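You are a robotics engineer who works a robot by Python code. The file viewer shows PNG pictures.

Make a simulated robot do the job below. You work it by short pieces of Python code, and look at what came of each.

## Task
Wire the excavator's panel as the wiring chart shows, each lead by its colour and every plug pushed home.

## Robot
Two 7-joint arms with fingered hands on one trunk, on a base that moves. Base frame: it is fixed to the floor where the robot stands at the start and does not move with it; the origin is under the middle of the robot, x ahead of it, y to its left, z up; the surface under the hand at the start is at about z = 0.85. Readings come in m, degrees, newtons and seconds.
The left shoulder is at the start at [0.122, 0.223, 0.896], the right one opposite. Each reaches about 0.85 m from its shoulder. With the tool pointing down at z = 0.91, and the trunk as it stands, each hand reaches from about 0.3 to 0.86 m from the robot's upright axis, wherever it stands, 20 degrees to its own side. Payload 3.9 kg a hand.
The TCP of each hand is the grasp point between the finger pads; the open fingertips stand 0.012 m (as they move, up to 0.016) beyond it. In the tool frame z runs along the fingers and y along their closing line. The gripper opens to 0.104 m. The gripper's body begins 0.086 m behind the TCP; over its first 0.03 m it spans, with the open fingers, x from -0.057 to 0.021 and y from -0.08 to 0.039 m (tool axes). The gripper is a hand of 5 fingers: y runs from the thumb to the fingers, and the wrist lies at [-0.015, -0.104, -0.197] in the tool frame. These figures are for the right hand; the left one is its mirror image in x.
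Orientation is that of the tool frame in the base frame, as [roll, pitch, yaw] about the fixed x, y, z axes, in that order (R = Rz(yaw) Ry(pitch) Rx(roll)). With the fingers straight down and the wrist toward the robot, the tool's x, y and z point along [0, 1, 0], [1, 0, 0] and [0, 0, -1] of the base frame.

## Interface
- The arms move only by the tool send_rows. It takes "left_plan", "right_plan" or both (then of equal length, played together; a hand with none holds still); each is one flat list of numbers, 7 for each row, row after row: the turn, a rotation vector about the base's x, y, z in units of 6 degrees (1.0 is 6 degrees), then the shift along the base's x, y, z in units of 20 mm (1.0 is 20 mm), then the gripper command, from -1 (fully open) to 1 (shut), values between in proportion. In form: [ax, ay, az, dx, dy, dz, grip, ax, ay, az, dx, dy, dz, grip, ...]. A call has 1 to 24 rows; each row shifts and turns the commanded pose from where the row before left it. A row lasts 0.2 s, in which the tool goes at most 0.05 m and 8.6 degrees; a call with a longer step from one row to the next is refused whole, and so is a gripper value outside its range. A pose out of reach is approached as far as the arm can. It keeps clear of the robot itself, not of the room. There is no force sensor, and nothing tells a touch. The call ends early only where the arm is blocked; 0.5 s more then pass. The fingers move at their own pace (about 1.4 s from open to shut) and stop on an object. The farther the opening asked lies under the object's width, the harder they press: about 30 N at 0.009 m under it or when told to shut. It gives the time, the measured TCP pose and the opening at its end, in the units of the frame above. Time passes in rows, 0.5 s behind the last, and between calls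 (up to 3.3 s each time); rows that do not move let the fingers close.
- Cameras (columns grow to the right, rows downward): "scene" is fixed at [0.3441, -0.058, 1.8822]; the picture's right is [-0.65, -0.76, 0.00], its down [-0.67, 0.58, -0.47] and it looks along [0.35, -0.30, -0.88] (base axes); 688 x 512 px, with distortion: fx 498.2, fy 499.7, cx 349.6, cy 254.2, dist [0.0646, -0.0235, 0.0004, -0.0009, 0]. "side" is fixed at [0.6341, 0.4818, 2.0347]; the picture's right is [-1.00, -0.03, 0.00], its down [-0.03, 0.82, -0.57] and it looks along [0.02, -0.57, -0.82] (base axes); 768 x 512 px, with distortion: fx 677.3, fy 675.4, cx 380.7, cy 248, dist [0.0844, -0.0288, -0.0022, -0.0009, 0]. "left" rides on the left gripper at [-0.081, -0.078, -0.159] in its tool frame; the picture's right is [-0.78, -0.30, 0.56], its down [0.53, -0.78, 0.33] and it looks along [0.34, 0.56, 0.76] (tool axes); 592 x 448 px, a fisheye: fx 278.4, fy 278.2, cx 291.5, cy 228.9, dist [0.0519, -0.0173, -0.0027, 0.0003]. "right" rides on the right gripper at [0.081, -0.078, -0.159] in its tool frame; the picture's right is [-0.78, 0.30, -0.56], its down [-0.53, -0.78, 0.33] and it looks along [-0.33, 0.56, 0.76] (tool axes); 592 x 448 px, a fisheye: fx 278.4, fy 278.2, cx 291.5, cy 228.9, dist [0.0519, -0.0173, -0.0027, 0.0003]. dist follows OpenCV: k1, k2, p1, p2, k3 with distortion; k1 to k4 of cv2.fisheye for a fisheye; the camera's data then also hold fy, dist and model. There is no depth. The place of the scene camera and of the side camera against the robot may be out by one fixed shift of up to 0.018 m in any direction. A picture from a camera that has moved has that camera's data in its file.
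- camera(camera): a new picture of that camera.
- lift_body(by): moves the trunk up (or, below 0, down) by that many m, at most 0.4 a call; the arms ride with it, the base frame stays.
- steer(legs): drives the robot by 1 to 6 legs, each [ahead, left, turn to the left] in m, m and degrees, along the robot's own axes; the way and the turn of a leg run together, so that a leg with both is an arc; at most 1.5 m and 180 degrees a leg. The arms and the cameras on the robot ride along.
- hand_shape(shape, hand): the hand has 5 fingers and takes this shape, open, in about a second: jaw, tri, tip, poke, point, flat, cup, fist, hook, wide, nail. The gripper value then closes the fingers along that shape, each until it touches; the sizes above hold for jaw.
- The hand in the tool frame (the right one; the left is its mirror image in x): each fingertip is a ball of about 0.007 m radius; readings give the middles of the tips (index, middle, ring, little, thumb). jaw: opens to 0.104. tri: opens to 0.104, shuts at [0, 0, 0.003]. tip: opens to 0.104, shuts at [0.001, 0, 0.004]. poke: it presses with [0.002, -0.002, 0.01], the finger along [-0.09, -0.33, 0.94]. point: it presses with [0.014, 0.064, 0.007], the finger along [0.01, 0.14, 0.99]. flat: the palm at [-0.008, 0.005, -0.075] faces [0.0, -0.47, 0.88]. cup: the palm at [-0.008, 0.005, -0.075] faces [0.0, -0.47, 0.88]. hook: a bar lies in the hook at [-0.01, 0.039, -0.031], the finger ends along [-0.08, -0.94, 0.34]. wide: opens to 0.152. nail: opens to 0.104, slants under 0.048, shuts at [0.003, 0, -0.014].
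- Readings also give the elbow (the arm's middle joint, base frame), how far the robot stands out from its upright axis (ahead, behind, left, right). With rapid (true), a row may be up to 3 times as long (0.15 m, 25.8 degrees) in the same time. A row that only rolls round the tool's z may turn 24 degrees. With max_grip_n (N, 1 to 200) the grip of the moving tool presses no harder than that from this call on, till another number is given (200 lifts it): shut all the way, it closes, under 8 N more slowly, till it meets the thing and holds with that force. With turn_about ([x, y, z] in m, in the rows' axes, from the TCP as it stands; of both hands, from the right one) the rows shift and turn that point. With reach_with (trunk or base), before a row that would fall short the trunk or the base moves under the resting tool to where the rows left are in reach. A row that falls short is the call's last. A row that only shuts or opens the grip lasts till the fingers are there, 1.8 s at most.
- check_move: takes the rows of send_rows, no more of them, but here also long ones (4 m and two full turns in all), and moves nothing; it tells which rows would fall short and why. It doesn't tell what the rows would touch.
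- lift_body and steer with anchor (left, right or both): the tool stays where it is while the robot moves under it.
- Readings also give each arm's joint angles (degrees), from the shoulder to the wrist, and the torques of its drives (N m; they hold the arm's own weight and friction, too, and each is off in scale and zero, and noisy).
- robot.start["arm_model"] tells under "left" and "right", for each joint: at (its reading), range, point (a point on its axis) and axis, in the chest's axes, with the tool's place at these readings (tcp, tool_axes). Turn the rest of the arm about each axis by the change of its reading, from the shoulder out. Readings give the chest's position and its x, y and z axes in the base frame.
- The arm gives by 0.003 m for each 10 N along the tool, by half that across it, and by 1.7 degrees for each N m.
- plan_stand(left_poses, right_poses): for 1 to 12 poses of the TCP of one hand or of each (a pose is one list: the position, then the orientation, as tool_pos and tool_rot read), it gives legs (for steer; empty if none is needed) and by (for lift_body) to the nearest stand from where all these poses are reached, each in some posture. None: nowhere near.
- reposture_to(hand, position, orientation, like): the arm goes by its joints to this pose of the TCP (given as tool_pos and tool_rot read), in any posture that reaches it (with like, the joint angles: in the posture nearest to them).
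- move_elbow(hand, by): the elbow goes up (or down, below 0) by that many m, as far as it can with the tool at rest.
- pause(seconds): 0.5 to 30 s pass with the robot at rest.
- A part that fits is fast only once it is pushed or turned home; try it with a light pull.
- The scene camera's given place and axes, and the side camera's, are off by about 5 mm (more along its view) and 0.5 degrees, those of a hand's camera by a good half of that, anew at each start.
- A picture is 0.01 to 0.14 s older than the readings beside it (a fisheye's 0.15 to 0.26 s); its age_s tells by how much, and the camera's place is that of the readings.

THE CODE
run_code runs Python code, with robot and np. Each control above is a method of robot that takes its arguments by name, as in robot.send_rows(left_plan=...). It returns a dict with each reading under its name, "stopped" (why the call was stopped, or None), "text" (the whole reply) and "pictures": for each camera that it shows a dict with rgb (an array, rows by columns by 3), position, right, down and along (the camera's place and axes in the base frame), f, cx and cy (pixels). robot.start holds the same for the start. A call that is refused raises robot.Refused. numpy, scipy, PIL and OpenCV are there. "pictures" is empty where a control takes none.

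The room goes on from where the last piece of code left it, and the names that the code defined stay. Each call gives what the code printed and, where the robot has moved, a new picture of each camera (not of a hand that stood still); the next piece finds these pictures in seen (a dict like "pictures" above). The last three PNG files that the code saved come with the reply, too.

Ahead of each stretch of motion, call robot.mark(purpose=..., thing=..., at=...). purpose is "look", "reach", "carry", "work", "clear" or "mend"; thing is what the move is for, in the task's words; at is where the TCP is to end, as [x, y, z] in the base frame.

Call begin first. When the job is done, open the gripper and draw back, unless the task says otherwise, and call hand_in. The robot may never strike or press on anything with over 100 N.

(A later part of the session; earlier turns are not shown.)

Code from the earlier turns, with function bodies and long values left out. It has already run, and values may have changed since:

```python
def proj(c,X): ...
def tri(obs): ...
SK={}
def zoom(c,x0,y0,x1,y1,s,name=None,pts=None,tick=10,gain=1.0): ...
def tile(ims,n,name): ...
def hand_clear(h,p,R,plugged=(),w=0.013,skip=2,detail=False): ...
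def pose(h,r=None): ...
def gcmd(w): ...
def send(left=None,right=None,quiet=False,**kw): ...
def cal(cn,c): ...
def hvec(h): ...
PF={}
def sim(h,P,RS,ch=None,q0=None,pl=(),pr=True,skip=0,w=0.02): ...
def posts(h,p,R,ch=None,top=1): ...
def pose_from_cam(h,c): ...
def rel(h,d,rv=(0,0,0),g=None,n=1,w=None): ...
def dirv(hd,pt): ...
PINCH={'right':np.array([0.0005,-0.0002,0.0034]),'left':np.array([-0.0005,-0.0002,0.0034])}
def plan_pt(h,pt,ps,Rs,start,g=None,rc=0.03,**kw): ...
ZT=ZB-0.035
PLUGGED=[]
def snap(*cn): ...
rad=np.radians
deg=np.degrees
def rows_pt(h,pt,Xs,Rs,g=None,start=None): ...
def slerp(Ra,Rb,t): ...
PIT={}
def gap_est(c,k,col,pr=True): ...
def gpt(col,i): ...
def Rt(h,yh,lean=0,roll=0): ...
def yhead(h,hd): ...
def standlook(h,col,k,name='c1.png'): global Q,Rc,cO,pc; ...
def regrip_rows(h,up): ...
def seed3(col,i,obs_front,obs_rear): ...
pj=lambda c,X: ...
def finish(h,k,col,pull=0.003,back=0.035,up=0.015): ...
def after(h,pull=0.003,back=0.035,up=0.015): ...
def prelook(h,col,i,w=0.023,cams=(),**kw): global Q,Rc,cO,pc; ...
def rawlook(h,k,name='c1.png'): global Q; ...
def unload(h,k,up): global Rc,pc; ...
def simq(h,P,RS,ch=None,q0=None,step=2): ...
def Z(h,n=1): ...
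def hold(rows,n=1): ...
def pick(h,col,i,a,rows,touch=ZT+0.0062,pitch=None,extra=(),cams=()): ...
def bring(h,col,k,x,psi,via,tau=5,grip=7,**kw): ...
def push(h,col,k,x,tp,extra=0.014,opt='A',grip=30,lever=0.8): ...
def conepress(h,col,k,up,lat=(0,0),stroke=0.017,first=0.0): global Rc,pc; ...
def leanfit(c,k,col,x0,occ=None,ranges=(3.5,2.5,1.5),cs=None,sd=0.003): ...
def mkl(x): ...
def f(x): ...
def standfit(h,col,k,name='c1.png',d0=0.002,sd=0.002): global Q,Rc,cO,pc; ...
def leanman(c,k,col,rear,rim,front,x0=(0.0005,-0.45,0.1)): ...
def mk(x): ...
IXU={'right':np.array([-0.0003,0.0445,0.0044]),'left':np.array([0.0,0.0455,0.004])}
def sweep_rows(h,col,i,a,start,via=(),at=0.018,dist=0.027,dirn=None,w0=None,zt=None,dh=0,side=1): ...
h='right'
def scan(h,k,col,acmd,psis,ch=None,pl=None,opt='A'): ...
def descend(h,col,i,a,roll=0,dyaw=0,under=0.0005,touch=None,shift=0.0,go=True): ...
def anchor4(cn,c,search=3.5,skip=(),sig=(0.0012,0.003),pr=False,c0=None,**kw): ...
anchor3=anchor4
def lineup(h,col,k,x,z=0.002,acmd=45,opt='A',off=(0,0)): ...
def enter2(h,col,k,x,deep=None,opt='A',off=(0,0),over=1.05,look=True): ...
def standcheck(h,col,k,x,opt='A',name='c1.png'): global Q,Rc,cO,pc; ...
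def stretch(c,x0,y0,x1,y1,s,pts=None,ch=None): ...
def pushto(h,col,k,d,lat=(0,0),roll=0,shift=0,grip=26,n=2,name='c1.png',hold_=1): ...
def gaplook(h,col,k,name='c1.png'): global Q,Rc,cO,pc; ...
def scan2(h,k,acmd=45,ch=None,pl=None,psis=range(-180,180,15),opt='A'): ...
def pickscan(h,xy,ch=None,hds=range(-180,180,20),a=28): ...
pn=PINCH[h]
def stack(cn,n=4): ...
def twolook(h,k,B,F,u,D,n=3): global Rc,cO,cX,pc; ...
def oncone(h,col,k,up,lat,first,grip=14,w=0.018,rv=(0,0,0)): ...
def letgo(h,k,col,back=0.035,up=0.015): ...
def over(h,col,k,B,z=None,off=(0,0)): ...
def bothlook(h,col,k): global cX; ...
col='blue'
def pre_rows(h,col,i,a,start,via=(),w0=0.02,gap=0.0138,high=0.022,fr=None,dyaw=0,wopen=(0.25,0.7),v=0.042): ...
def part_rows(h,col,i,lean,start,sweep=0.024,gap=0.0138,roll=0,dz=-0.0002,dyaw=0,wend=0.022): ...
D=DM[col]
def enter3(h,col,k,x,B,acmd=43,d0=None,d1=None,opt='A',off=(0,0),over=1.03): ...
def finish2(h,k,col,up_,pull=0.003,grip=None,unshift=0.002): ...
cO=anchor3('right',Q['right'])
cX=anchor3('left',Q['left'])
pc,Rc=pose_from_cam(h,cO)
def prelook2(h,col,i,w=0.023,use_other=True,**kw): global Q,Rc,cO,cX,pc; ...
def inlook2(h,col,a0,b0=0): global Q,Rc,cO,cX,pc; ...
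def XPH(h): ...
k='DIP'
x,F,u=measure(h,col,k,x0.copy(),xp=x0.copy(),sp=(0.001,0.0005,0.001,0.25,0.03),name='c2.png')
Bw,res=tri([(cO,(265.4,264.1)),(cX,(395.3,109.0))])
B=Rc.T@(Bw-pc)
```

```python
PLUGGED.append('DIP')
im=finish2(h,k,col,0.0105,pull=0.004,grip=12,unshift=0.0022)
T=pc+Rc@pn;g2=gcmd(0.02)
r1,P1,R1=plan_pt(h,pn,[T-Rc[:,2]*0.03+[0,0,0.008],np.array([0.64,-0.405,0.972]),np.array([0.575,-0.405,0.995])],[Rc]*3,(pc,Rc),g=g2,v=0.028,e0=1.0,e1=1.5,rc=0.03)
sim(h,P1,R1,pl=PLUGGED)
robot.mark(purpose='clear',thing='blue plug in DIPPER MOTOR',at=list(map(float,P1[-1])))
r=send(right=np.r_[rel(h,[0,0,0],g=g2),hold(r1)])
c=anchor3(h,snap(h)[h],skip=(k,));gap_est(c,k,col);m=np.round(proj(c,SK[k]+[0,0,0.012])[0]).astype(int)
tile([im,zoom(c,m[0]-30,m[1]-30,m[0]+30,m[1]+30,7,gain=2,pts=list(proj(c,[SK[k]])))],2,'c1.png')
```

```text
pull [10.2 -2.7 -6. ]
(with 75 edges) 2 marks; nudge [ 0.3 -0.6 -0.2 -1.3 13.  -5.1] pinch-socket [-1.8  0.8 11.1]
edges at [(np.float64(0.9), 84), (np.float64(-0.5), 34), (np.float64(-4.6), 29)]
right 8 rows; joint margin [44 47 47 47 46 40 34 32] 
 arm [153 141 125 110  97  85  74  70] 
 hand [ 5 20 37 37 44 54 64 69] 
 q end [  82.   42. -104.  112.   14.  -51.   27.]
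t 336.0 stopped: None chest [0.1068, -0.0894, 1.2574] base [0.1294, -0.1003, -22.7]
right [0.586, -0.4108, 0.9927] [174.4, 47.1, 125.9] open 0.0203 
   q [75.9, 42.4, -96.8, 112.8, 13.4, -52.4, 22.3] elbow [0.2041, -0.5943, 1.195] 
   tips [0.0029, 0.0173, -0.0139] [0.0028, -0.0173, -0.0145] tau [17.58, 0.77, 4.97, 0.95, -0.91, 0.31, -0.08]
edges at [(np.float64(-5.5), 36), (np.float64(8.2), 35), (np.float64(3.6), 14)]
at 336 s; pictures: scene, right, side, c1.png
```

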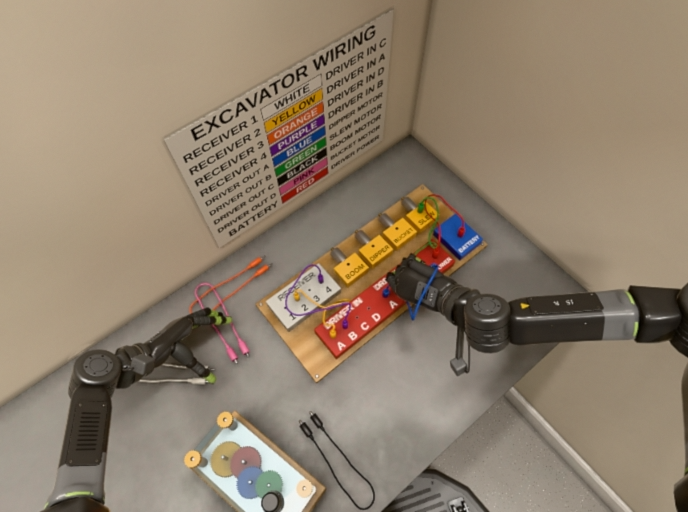

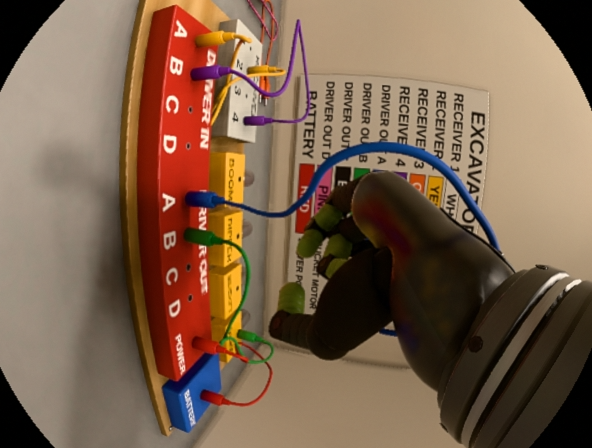

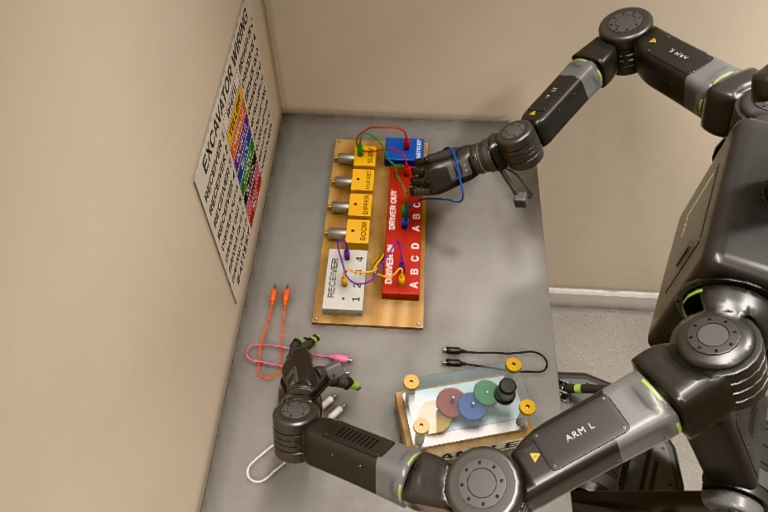

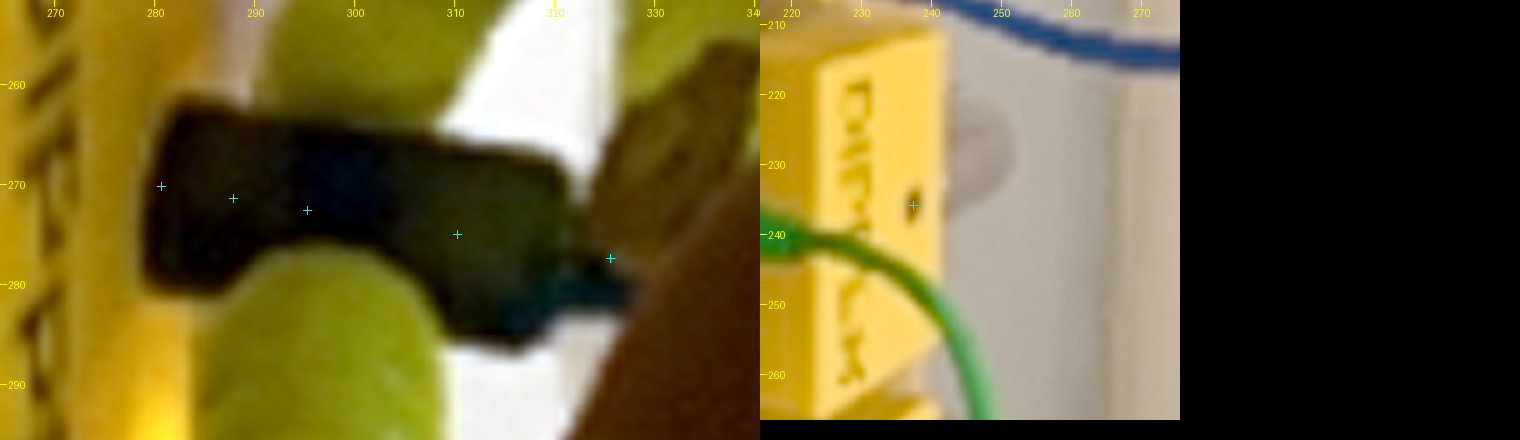

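```python
PLUGGED.remove('DIP')
Q=snap('scene','side','left','right')
tile([zoom(Q['right'],170,120,530,400,2,gain=1.8),zoom(Q['left'],400,0,592,192,4,gain=1.8),zoom(Q['scene'],370,225,490,345,6,gain=1.6),zoom(Q['side'],390,115,510,235,6,gain=1.6)],2,'c1.png')
```

```text
at 337 s; pictures: c1.png
```

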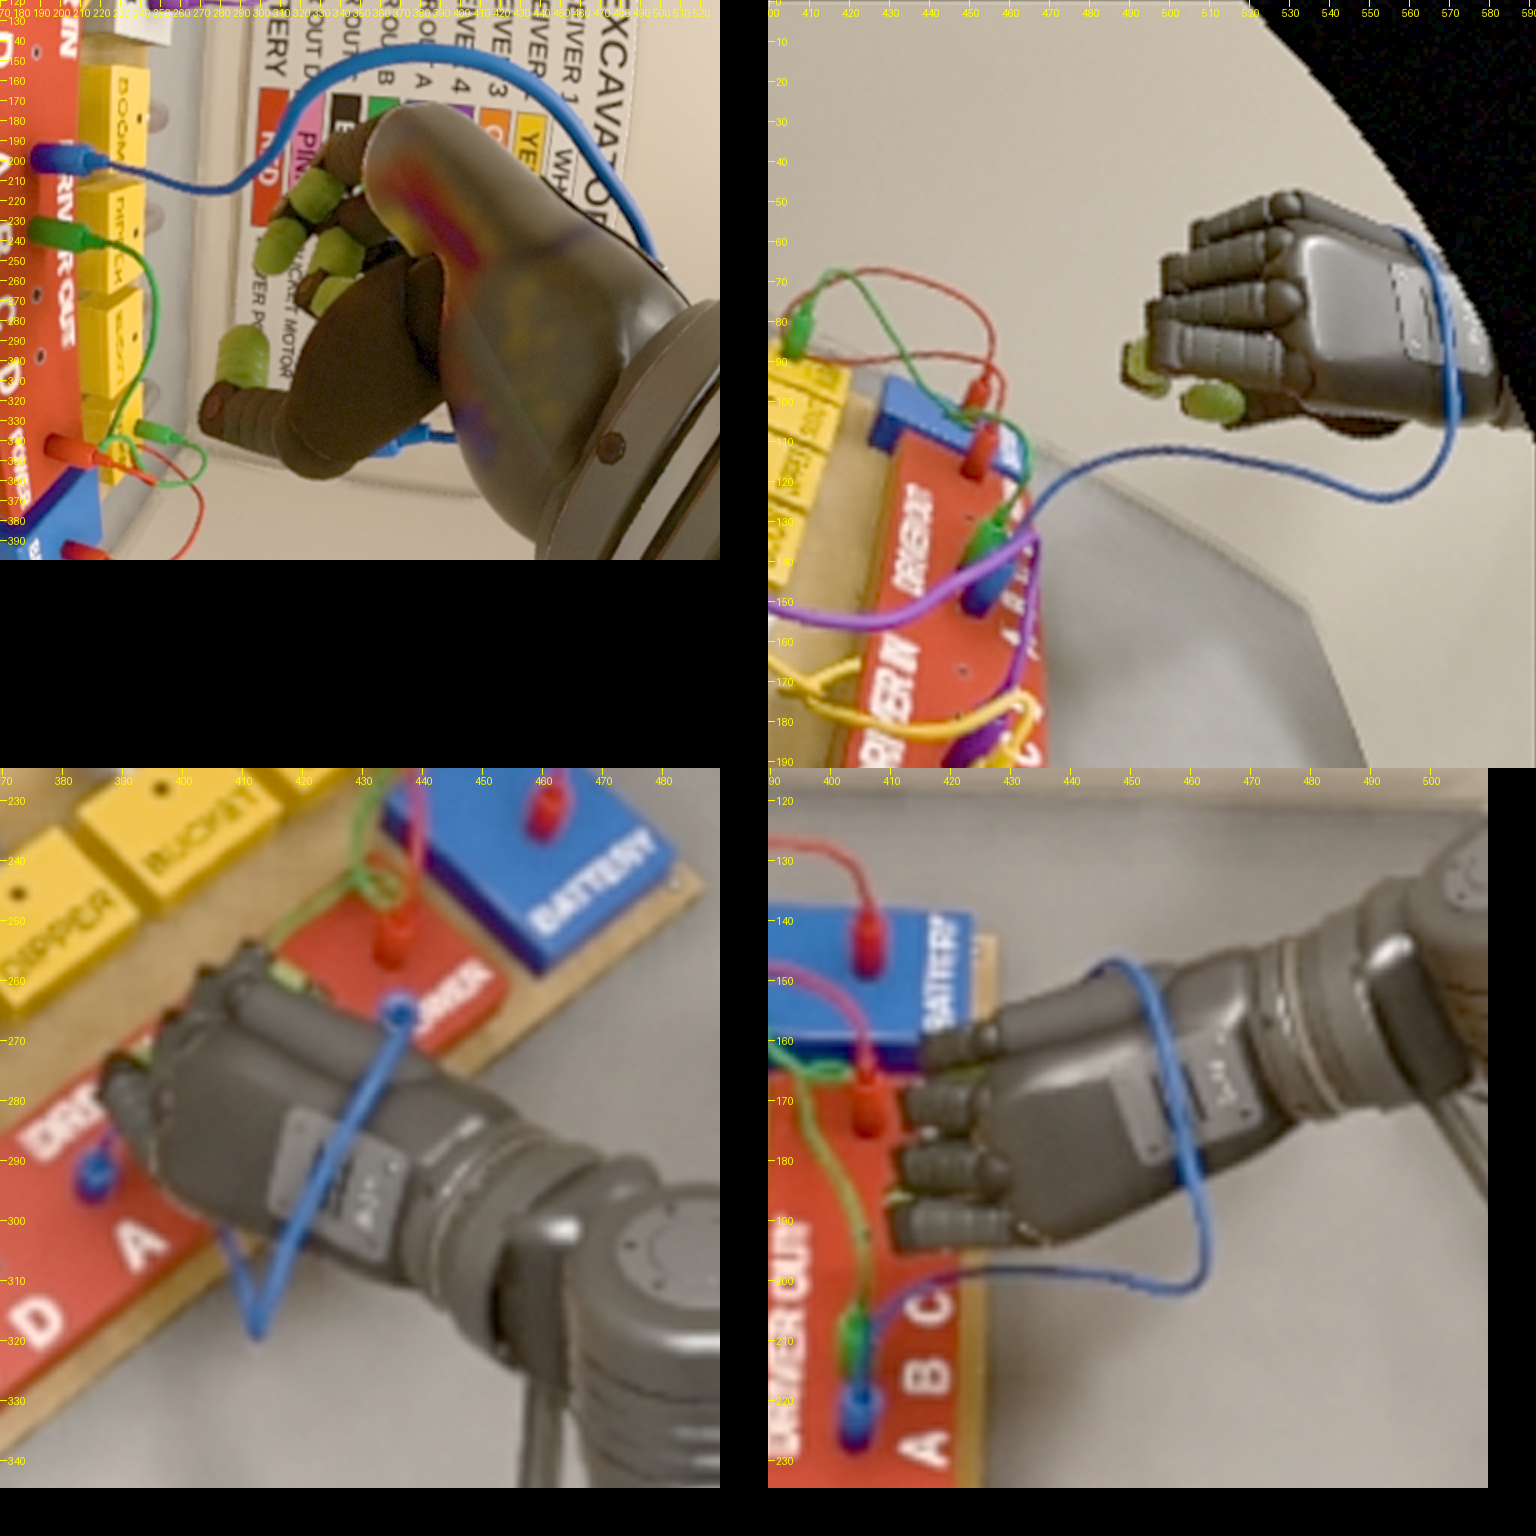

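```python
pc,Rc=pose(h);R1_=Rt(h,52,18)
rows,P,RS=plan_pt(h,pn,[np.array([0.51,-0.405,0.955]),np.array([0.465,-0.405,0.885])],[slerp(Rc,R1_,.4),R1_],(pc,Rc),g=gcmd(0.023),v=0.022,w=6.5,e0=1.0,e1=1.5,rc=0.04)
sim(h,P,RS,pl=PLUGGED)
robot.mark(purpose='mend',thing='blue lead: let it slide off the hand',at=list(map(float,P[-1])))
r=send(right=hold(rows))
Q=snap('scene','side','left','right')
tile([zoom(Q['right'],100,60,530,400,2,gain=1.8),zoom(Q['left'],400,40,592,232,4,gain=1.8),zoom(Q['scene'],370,260,510,400,5,gain=1.6),zoom(Q['side'],390,130,530,270,5,gain=1.6)],2,'c1.png')
```

```text
right 12 rows; joint margin [31 31 31 32 34 37 41 45 49 55 51 48] 
 arm [67 61 56 52 49 49 50 52 56 62 67 70] 
 hand [72 70 70 72 77 74 73 63 52 42 31 27] 
 q end [ 65.  45. -88.  82. 116. -56. -49.]
t 339.9 stopped: None chest [0.1072, -0.0899, 1.2569] base [0.1294, -0.1003, -22.7]
right [0.4638, -0.403, 0.8684] [179.7, -18.5, 141.9] open 0.0224 
   q [72.8, 44.6, -101.0, 82.2, 125.4, -49.8, -52.7] elbow [0.1885, -0.5982, 1.178] 
   tips [0.0021, 0.018, -0.0137] [0.003, -0.0191, -0.0148] tau [17.06, 2.18, 4.54, 1.24, 0.75, 0.21, -0.01]
at 340 s; pictures: scene, right, side, c1.png
```

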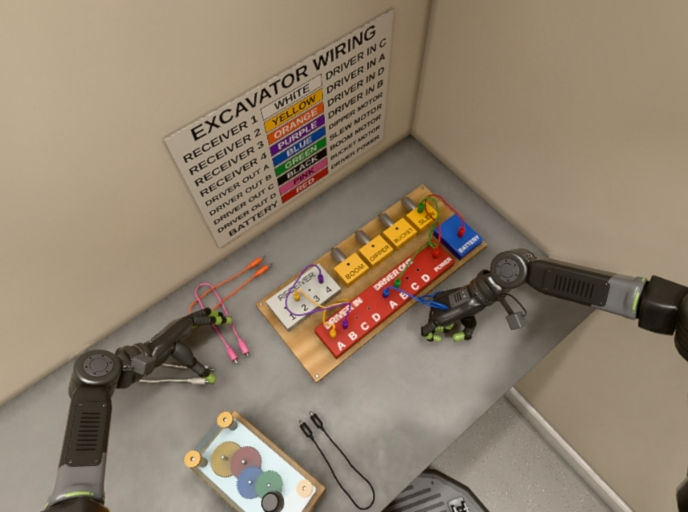

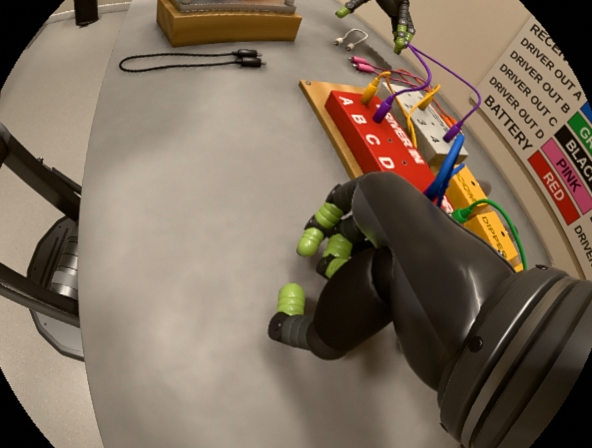

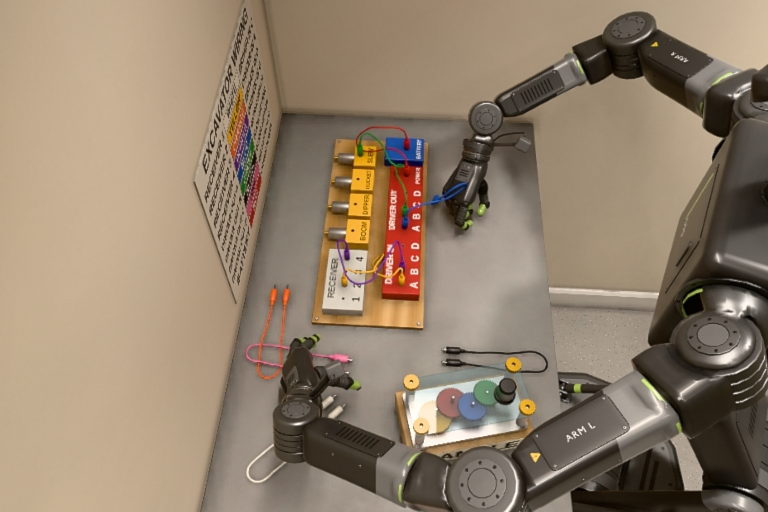

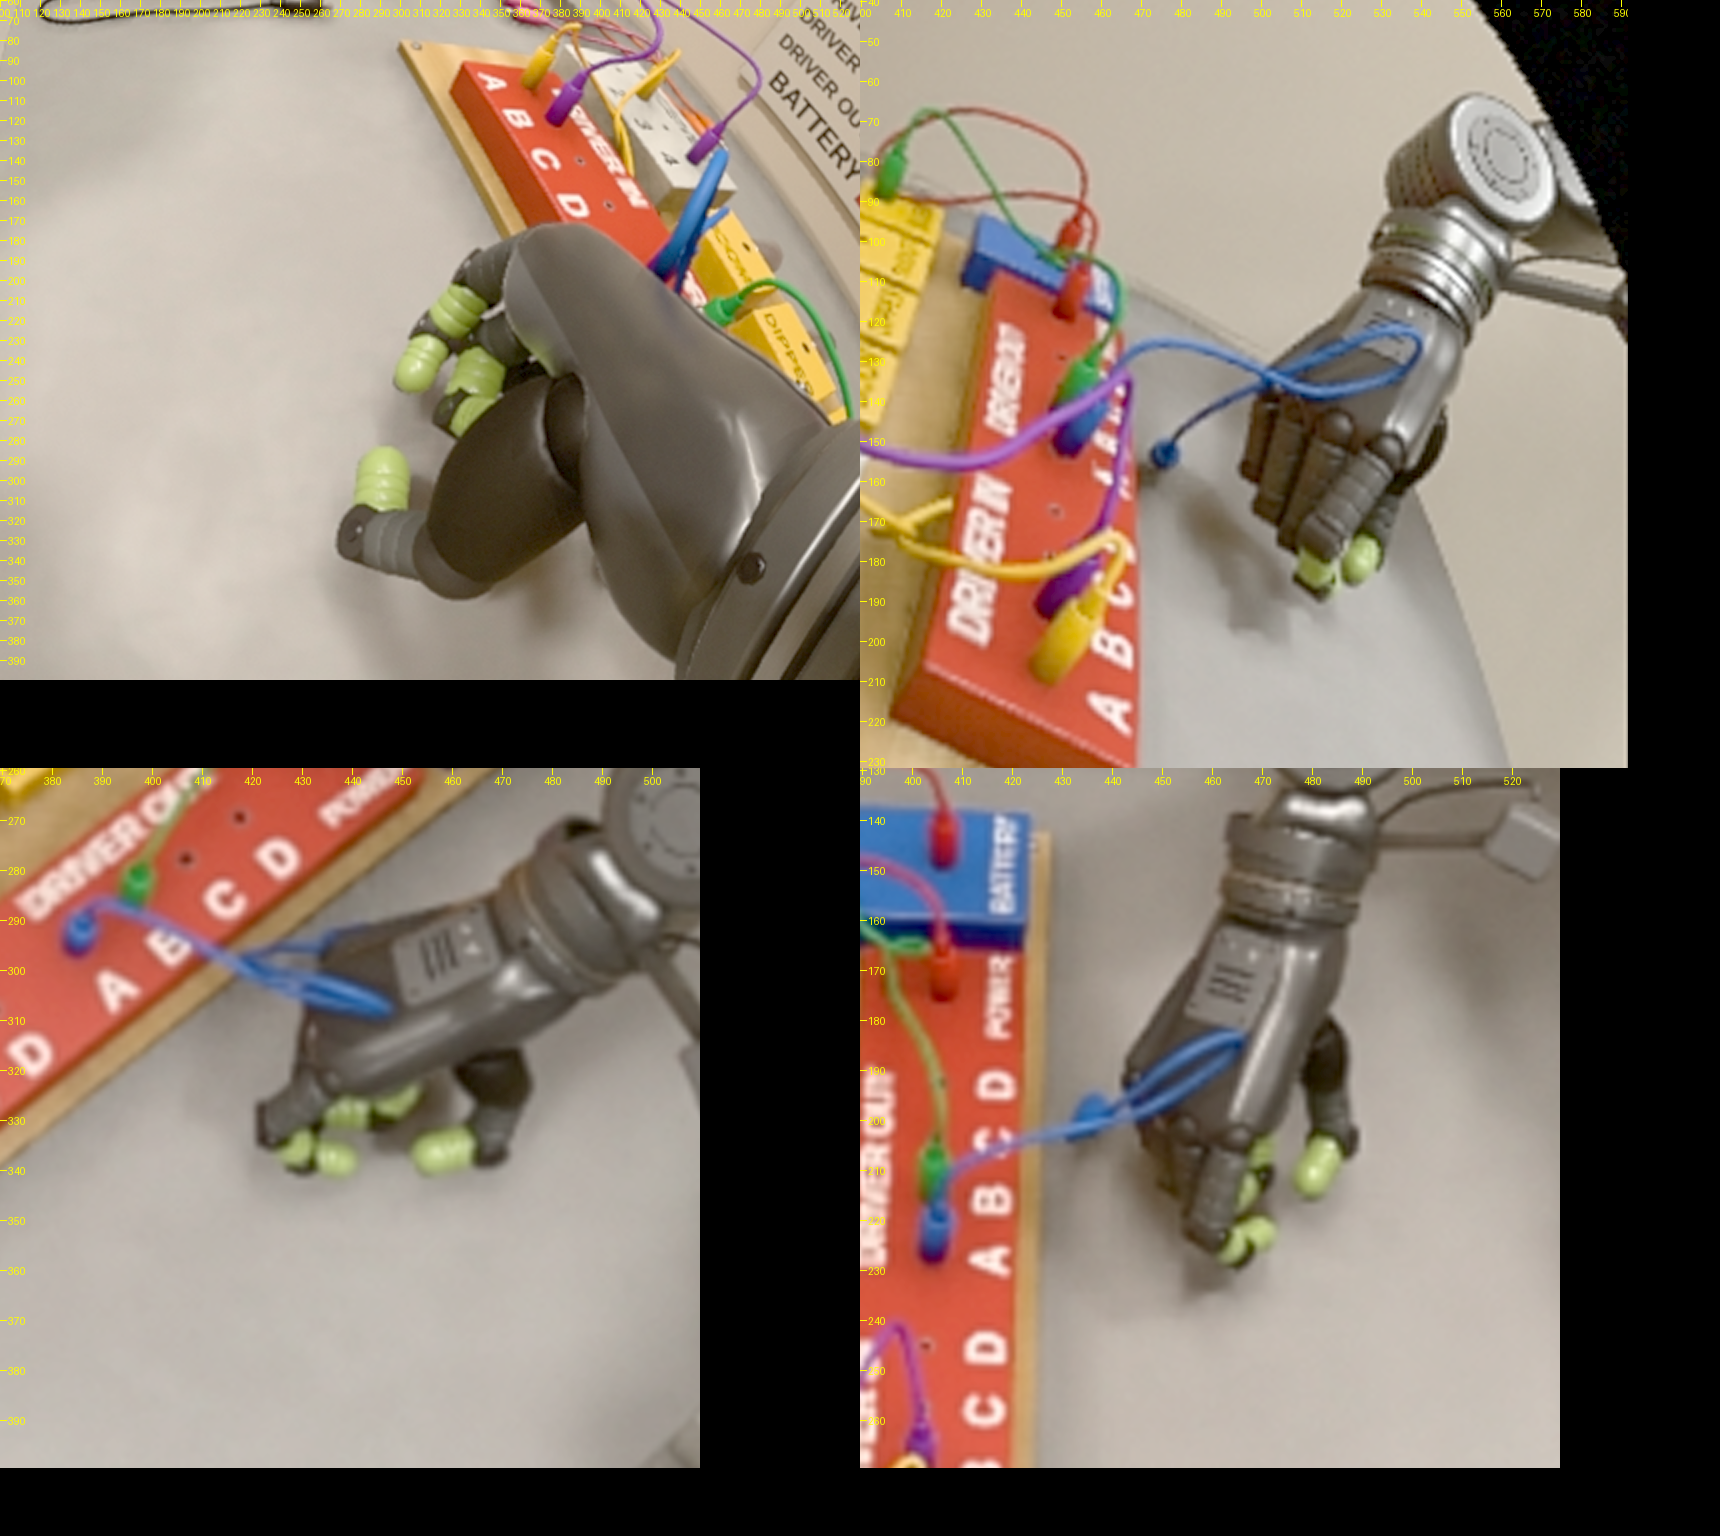

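```python
pc,Rc=pose(h);T=pc+Rc@pn
rows,P,RS=plan_pt(h,pn,[T+[-0.035,-0.04,0.004],T+[-0.06,-0.075,0.025]],[Rc,Rc],(pc,Rc),g=gcmd(0.023),v=0.025,e0=1.0,e1=1.5,rc=0.03)
sim(h,P,RS,pl=PLUGGED)
robot.mark(purpose='mend',thing='blue lead: draw the hand from under it',at=list(map(float,P[-1])))
r=send(right=hold(rows))
Q=snap('scene','side','left','right')
tile([zoom(Q['left'],420,90,570,240,5,gain=1.8),zoom(Q['scene'],370,260,510,400,5,gain=1.6),zoom(Q['side'],390,130,530,270,5,gain=1.6)],3,'c1.png')
```

```text
right 6 rows; joint margin [38 36 35 33 32 31] 
 arm [62 55 48 43 38 36] 
 hand [26 27 31 38 47 50] 
 q end [  79.   57. -108.   86.  133.  -55.  -63.]
t 342.3 stopped: None chest [0.107, -0.0898, 1.2551] base [0.1294, -0.1003, -22.7]
right [0.405, -0.4763, 0.8938] [179.8, -18.5, 141.8] open 0.0224 
   q [73.8, 58.1, -99.4, 86.7, 127.7, -56.8, -59.9] elbow [0.1226, -0.6257, 1.1994] 
   tips [0.0021, 0.018, -0.0137] [0.003, -0.0191, -0.0148] tau [15.29, 2.19, 4.68, 0.81, 0.87, -0.04, 0.01]
at 342 s; pictures: scene, right, side
```

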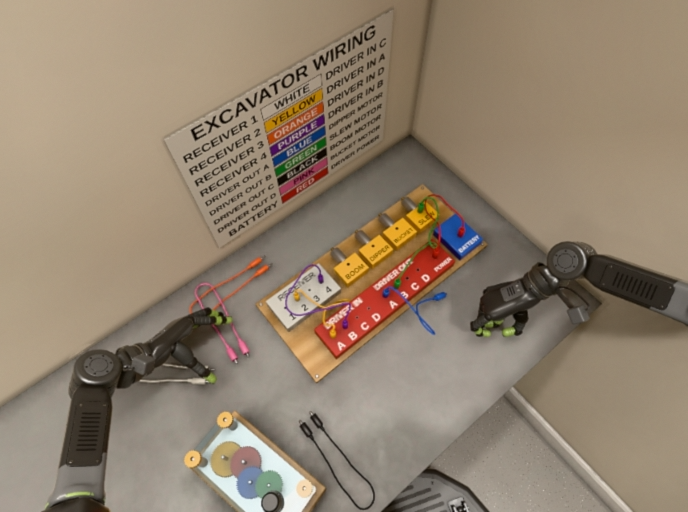

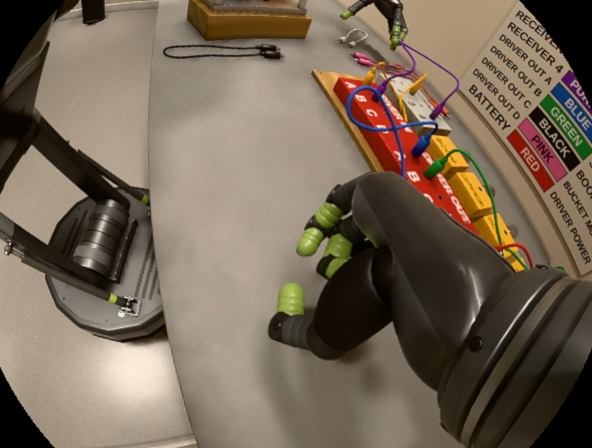

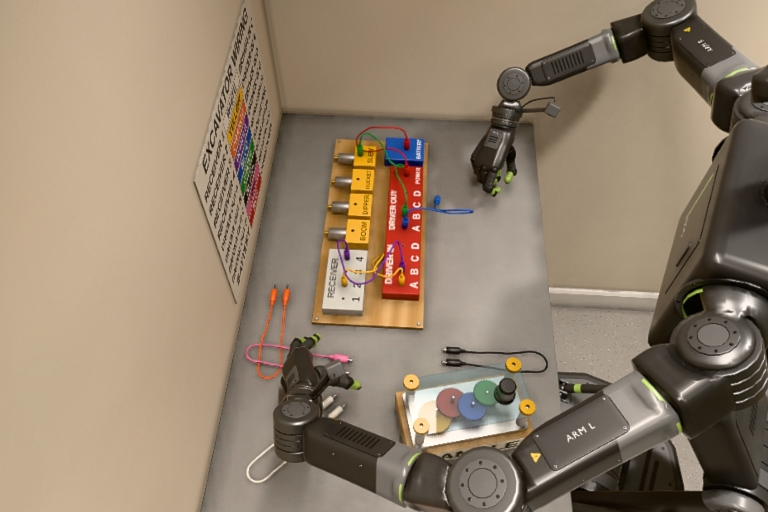

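```python
tile([zoom(Q['left'],450,100,550,200,7,gain=1.8),zoom(Q['scene'],375,270,455,350,8,gain=1.6),zoom(Q['side'],400,170,480,250,8,gain=1.6),zoom(Q['right'],330,70,450,190,6,gain=1.6)],2,'c1.png')
```

```text
at 342 s; pictures: c1.png
```

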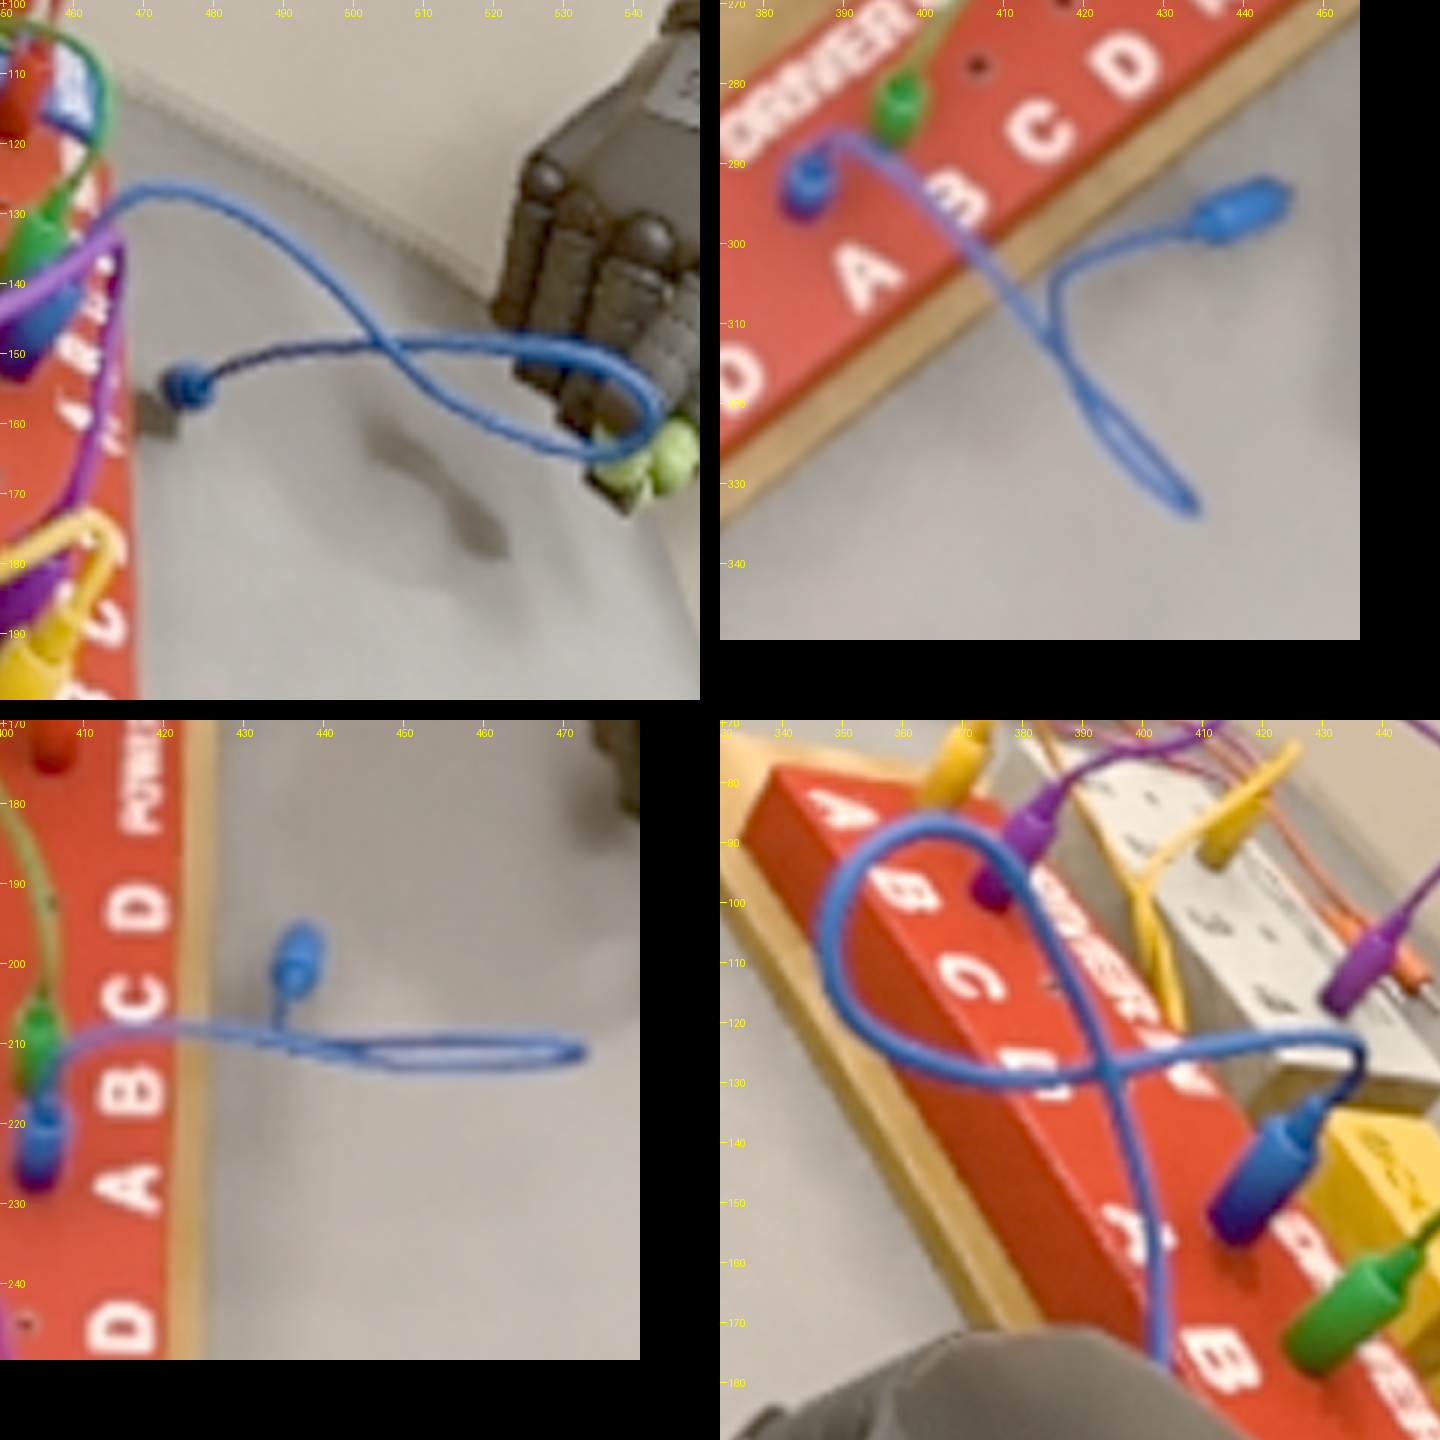

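```python
cS,cD=cal('scene',Q['scene']),cal('side',Q['side']);cX=anchor3('left',Q['left'])
seed3(col,1,[(cS,(444.3,294.8)),(cD,(437.7,197.5)),(cX,(476.5,155))],[(cS,(435.3,297.5)),(cD,(436.4,202.3)),(cX,(476.3,154.5))])
G=gpt(col,1);hd=PF[col,1][1];p_=deg(PIT[col,1]);print(G)
for hh in('right','left'):
    for a in(20,28):
        for dy in(0,-15):
            R=Rt(hh,yhead(hh,hd)+dy,a+p_);print(hh,a,dy,hand_clear(hh,G-R@PINCH[hh],R,PLUGGED,0.023,2,True))
            try: posts(hh,G-R@PINCH[hh],R)
            except Exception as e: print('  none')
```

```text
[ 0.5385 -0.4791  0.8575] -105.2885824011101 -23.48673349898053 0.025555286514629474
[ 0.5423 -0.4649  0.8639]
right 20 0 {'table': (10.4, 6), 'board': (-0.6, 6), 'blocks': (-11.7, 6)}
  none
right 20 -15 {'table': (10.4, 6), 'board': (-0.6, 6), 'blocks': (-8.4, 6), 'plugs': (28.3, 30)}
  none
right 28 0 {'table': (10.2, 6), 'board': (-0.8, 6), 'blocks': (-12.0, 6), 'plugs': (26.3, 20)}
  none
right 28 -15 {'table': (10.2, 6), 'board': (-0.8, 6), 'blocks': (-8.8, 6), 'plugs': (25.7, 23)}
  none
left 20 0 {'table': (10.0, 6), 'board': (1.4, 2), 'blocks': (-7.6, 2)}
   [ 64. -25. -91.  36.  29. -71.  81.] margin -2 clear 108 [ 0.4065 -0.1408  1.1249]
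   [  64.  -25.  -91.   36. -151.   71.  -99.] margin -2 clear 108 [ 0.4065 -0.1408  1.1249]
left 20 -15 {'table': (10.0, 6), 'board': (1.4, 2), 'blocks': (-4.0, 2), 'plugs': (25.6, 3)}
   [ 63. -18. -90.  46.  29. -65.  69.] margin 5 clear 84 [ 0.4331 -0.1126  1.1151]
   [  63.  -18.  -90.   46. -151.   65. -111.] margin 5 clear 84 [ 0.4331 -0.1126  1.1151]
left 28 0 {'table': (9.8, 6), 'board': (1.4, 2), 'blocks': (-7.8, 2)}
   [ 62. -18. -90.  47.  27. -68.  87.] margin 5 clear 81 [ 0.432  -0.1121  1.1127]
   [  62.  -18.  -90.   47. -153.   68.  -93.] margin 5 clear 81 [ 0.432  -0.1121  1.1127]
left 28 -15 {'table': (9.8, 6), 'board': (1.4, 2), 'blocks': (-5.3, 10), 'plugs': (25.5, 19)}
   [ 64. -12. -91.  53.  32. -59.  75.] margin 11 clear 74 [ 0.4533 -0.0905  1.1141]
   [  64.  -12.  -91.   53. -148.   59. -105.] margin 11 clear 74 [ 0.4533 -0.0905  1.1141]
at 342 s; pictures: none, as the robot has not moved
```

```python
for xy in[(0.5,-0.46),(0.48,-0.45),(0.46,-0.44),(0.48,-0.42),(0.44,-0.45)]:
    pickscan('right',xy,hds=range(-190,-110,10),a=6)
print(tri([(cS,(416.5,313)),(cD,(441,210.5)),(cX,(505.5,149))]),tri([(cS,(434,333.5)),(cD,(473,211)),(cX,(543.5,158))]))
```

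```text
right (0.5, -0.46) -190:47+ -180:41+ -170:36+ -160:30+ -150:26- -140:22- -130:20- -120:19-
right (0.48, -0.45) -190:45- -180:43+ -170:38+ -160:34+ -150:30- -140:26- -130:24- -120:23-
right (0.46, -0.44) -190:42- -180:44+ -170:41+ -160:37+ -150:33- -140:30- -130:27- -120:25-
right (0.48, -0.42) -190:47- -180:45+ -170:41+ -160:36- -150:32- -140:29- -130:26- -120:25-
right (0.44, -0.45) -190:39- -180:40- -170:42+ -160:38+ -150:33- -140:30- -130:29- -120:26-
(array([ 0.5359, -0.3789,  0.9345]), [array([-0.7, -1.9]), array([1.7, 0.6]), array([-0.1,  0.4])]) (array([ 0.4772, -0.3647,  0.9595]), [array([-0.7, -0.5]), array([-0.1, -1.2]), array([0.5, 1.8])])
at 342 s; pictures: none, as the robot has not moved
```

```python
pc,Rc=pose(h);ix=IXU[h];F0,hd0=PF[col,1];C=F0-dirv(hd0,PIT[col,1])*0.005;S0=C+hvec(hd0+np.pi/2)*0.0152;S0[2]=ZT+0.0098;print(S0)
Ra,Rb=Rt(h,62,6),Rt(h,88,6);X=pc+Rc@ix
r0,P0,R0=plan_pt(h,ix,[S0+[-0.035,0,0.06],S0+[0,0,0.04],S0+[0,0,0.014]],[slerp(Rc,Ra,.8),Ra,Ra],(pc,Rc),rc=0.02,e0=0.8,e1=1.5,g=gcmd(0.078),v=0.035)
n=len(r0);r0[:,6]=np.interp(np.arange(n),[0,n*0.7],[gcmd(0.035),gcmd(0.078)])
sim(h,P0,R0,pl=PLUGGED,w=0.078)
robot.mark(purpose='mend',thing='blue plug: sweep it clear of the board',at=list(map(float,P0[-1])))
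r=send(right=hold(r0))
ims=prelook2(h,col,1,w=0.078,use_other=False,sz=0.001,sp=0.08)
```

```text
[ 0.5543 -0.4787  0.8609]
right 6 rows; joint margin [37 36 35 35 34 34] 
 arm [40 47 55 65 71 72] 
 hand [56 55 48 46 22 13] 
 q end [ 74.  36. -96.  51. 130. -66. -82.]
t 344.2 stopped: None chest [0.1072, -0.0898, 1.2576] base [0.1294, -0.1003, -22.7]
right [0.5342, -0.5201, 0.8781] [-179.9, -6.0, 152.1] open 0.074 
   q [72.7, 36.1, -92.5, 51.2, 126.6, -66.9, -81.4] elbow [0.2334, -0.5737, 1.1726] 
   tips [0.0, 0.0465, 0.0046] [0.0022, -0.0454, 0.0034] tau [20.43, 2.15, 3.85, 0.23, 0.97, -0.04, 0.0]
14 [-2.5  0.3  0.  -0.4 -0.1 -0.8]
blue 1 [ 0.5399 -0.4808  0.8572] [-100.2  -23.1] moved [ 1.5 -1.7 -0.3] [47] rms 0.44 pin over table 0.5
at 344 s; pictures: scene, right, side, c1.png
```

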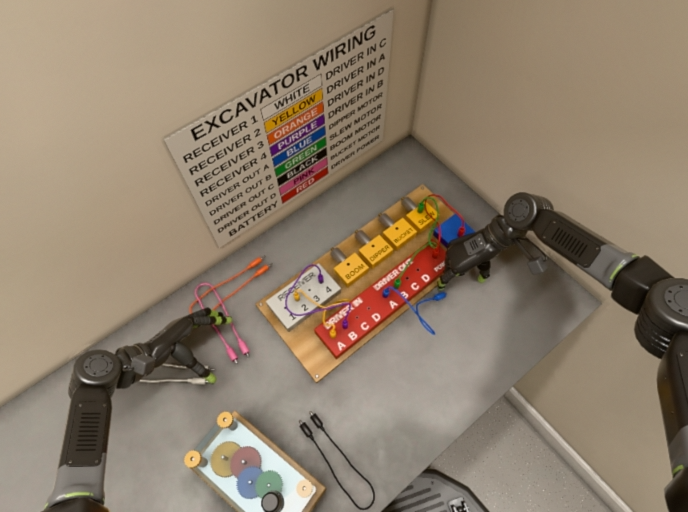

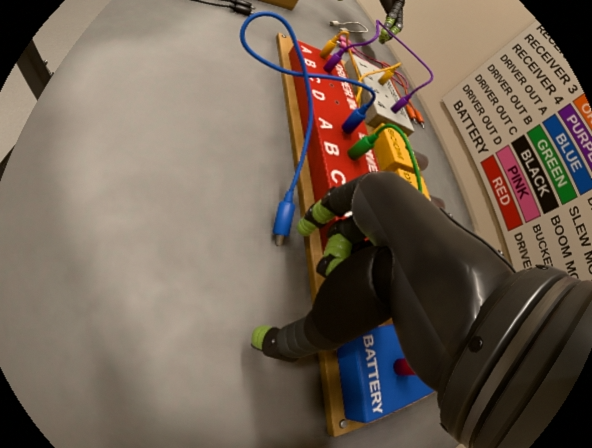

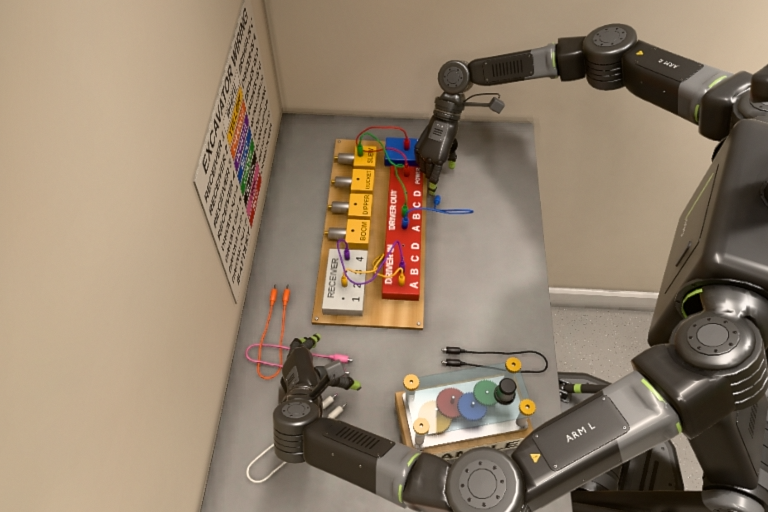

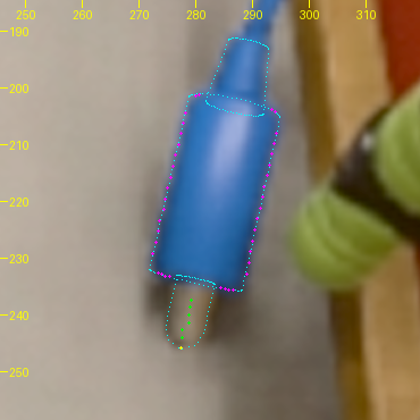

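```python
F0,hd0=PF[col,1];C=F0-dirv(hd0,PIT[col,1])*0.0055;S0=C+hvec(hd0+np.pi/2)*0.0148;S0[2]=ZT+0.0098;X=pc+Rc@ix
Xs=[S0+[0,0,0.005],S0];Rs=[Ra,Ra];p_=S0.copy()
for j,(d,a_) in enumerate([(0.008,170),(0.014,166),(0.016,160),(0.016,152),(0.012,145)]): p_=p_+hvec(rad(a_))*d;Xs.append(p_);Rs.append(Rt(h,62+6.5*(j+1),6))
Xs+=[p_+hvec(rad(-40))*0.003+[0,0,0.012],p_+hvec(rad(-40))*0.002+[0,0,0.028]];Rs+=[Rt(h,101,6),Rt(h,108,6)]
rows,P,RS=rows_pt(h,ix,Xs,Rs,start=(pc,Rc),g=gcmd(0.078));sim(h,P,RS,pl=PLUGGED,w=0.078);print(p_)
robot.mark(purpose='mend',thing='blue plug: sweep it clear of the board',at=list(map(float,P[-3])))
r=send(right=hold(rows))
Q=snap('right','left');cO=anchor3(h,Q[h]);cX=anchor3('left',Q['left']);pc,Rc=pose_from_cam(h,cO);ims=[]
for c,hw in((cO,50),(cX,25)):
    m=np.round(proj(c,[0.485,-0.445,0.862])[0]).astype(int);ims.append(zoom(c,m[0]-hw,m[1]-hw,m[0]+hw,m[1]+hw,300//hw,gain=1.5))
tile(ims,2,'c1.png')
```

```text
right 9 rows; joint margin [37 37 37 38 35 32 29 23 18] 
 arm [ 73  74  75  77  82  90 100 107 117] 
 hand [ 7  6 13 17 22 22 22 34 38] 
 q end [  74.   22.  -90.   36.  116.  -97. -117.]
[ 0.4949 -0.4538  0.8609]
t 346.6 stopped: None chest [0.1074, -0.0893, 1.2544] base [0.1294, -0.1003, -22.7]
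right [0.5134, -0.4977, 0.8954] [179.9, -5.7, -161.8] open 0.078 
   q [76.5, 22.9, -96.7, 37.5, 122.5, -94.5, -117.5] elbow [0.2922, -0.5252, 1.1831] 
   tips [0.0, 0.0465, 0.0046] [-0.0001, -0.047, 0.0025] tau [21.14, 0.67, 2.63, -0.84, 0.9, -0.7, -0.02]
(with 44 edges)
at 347 s; pictures: scene, right, side, c1.png
```

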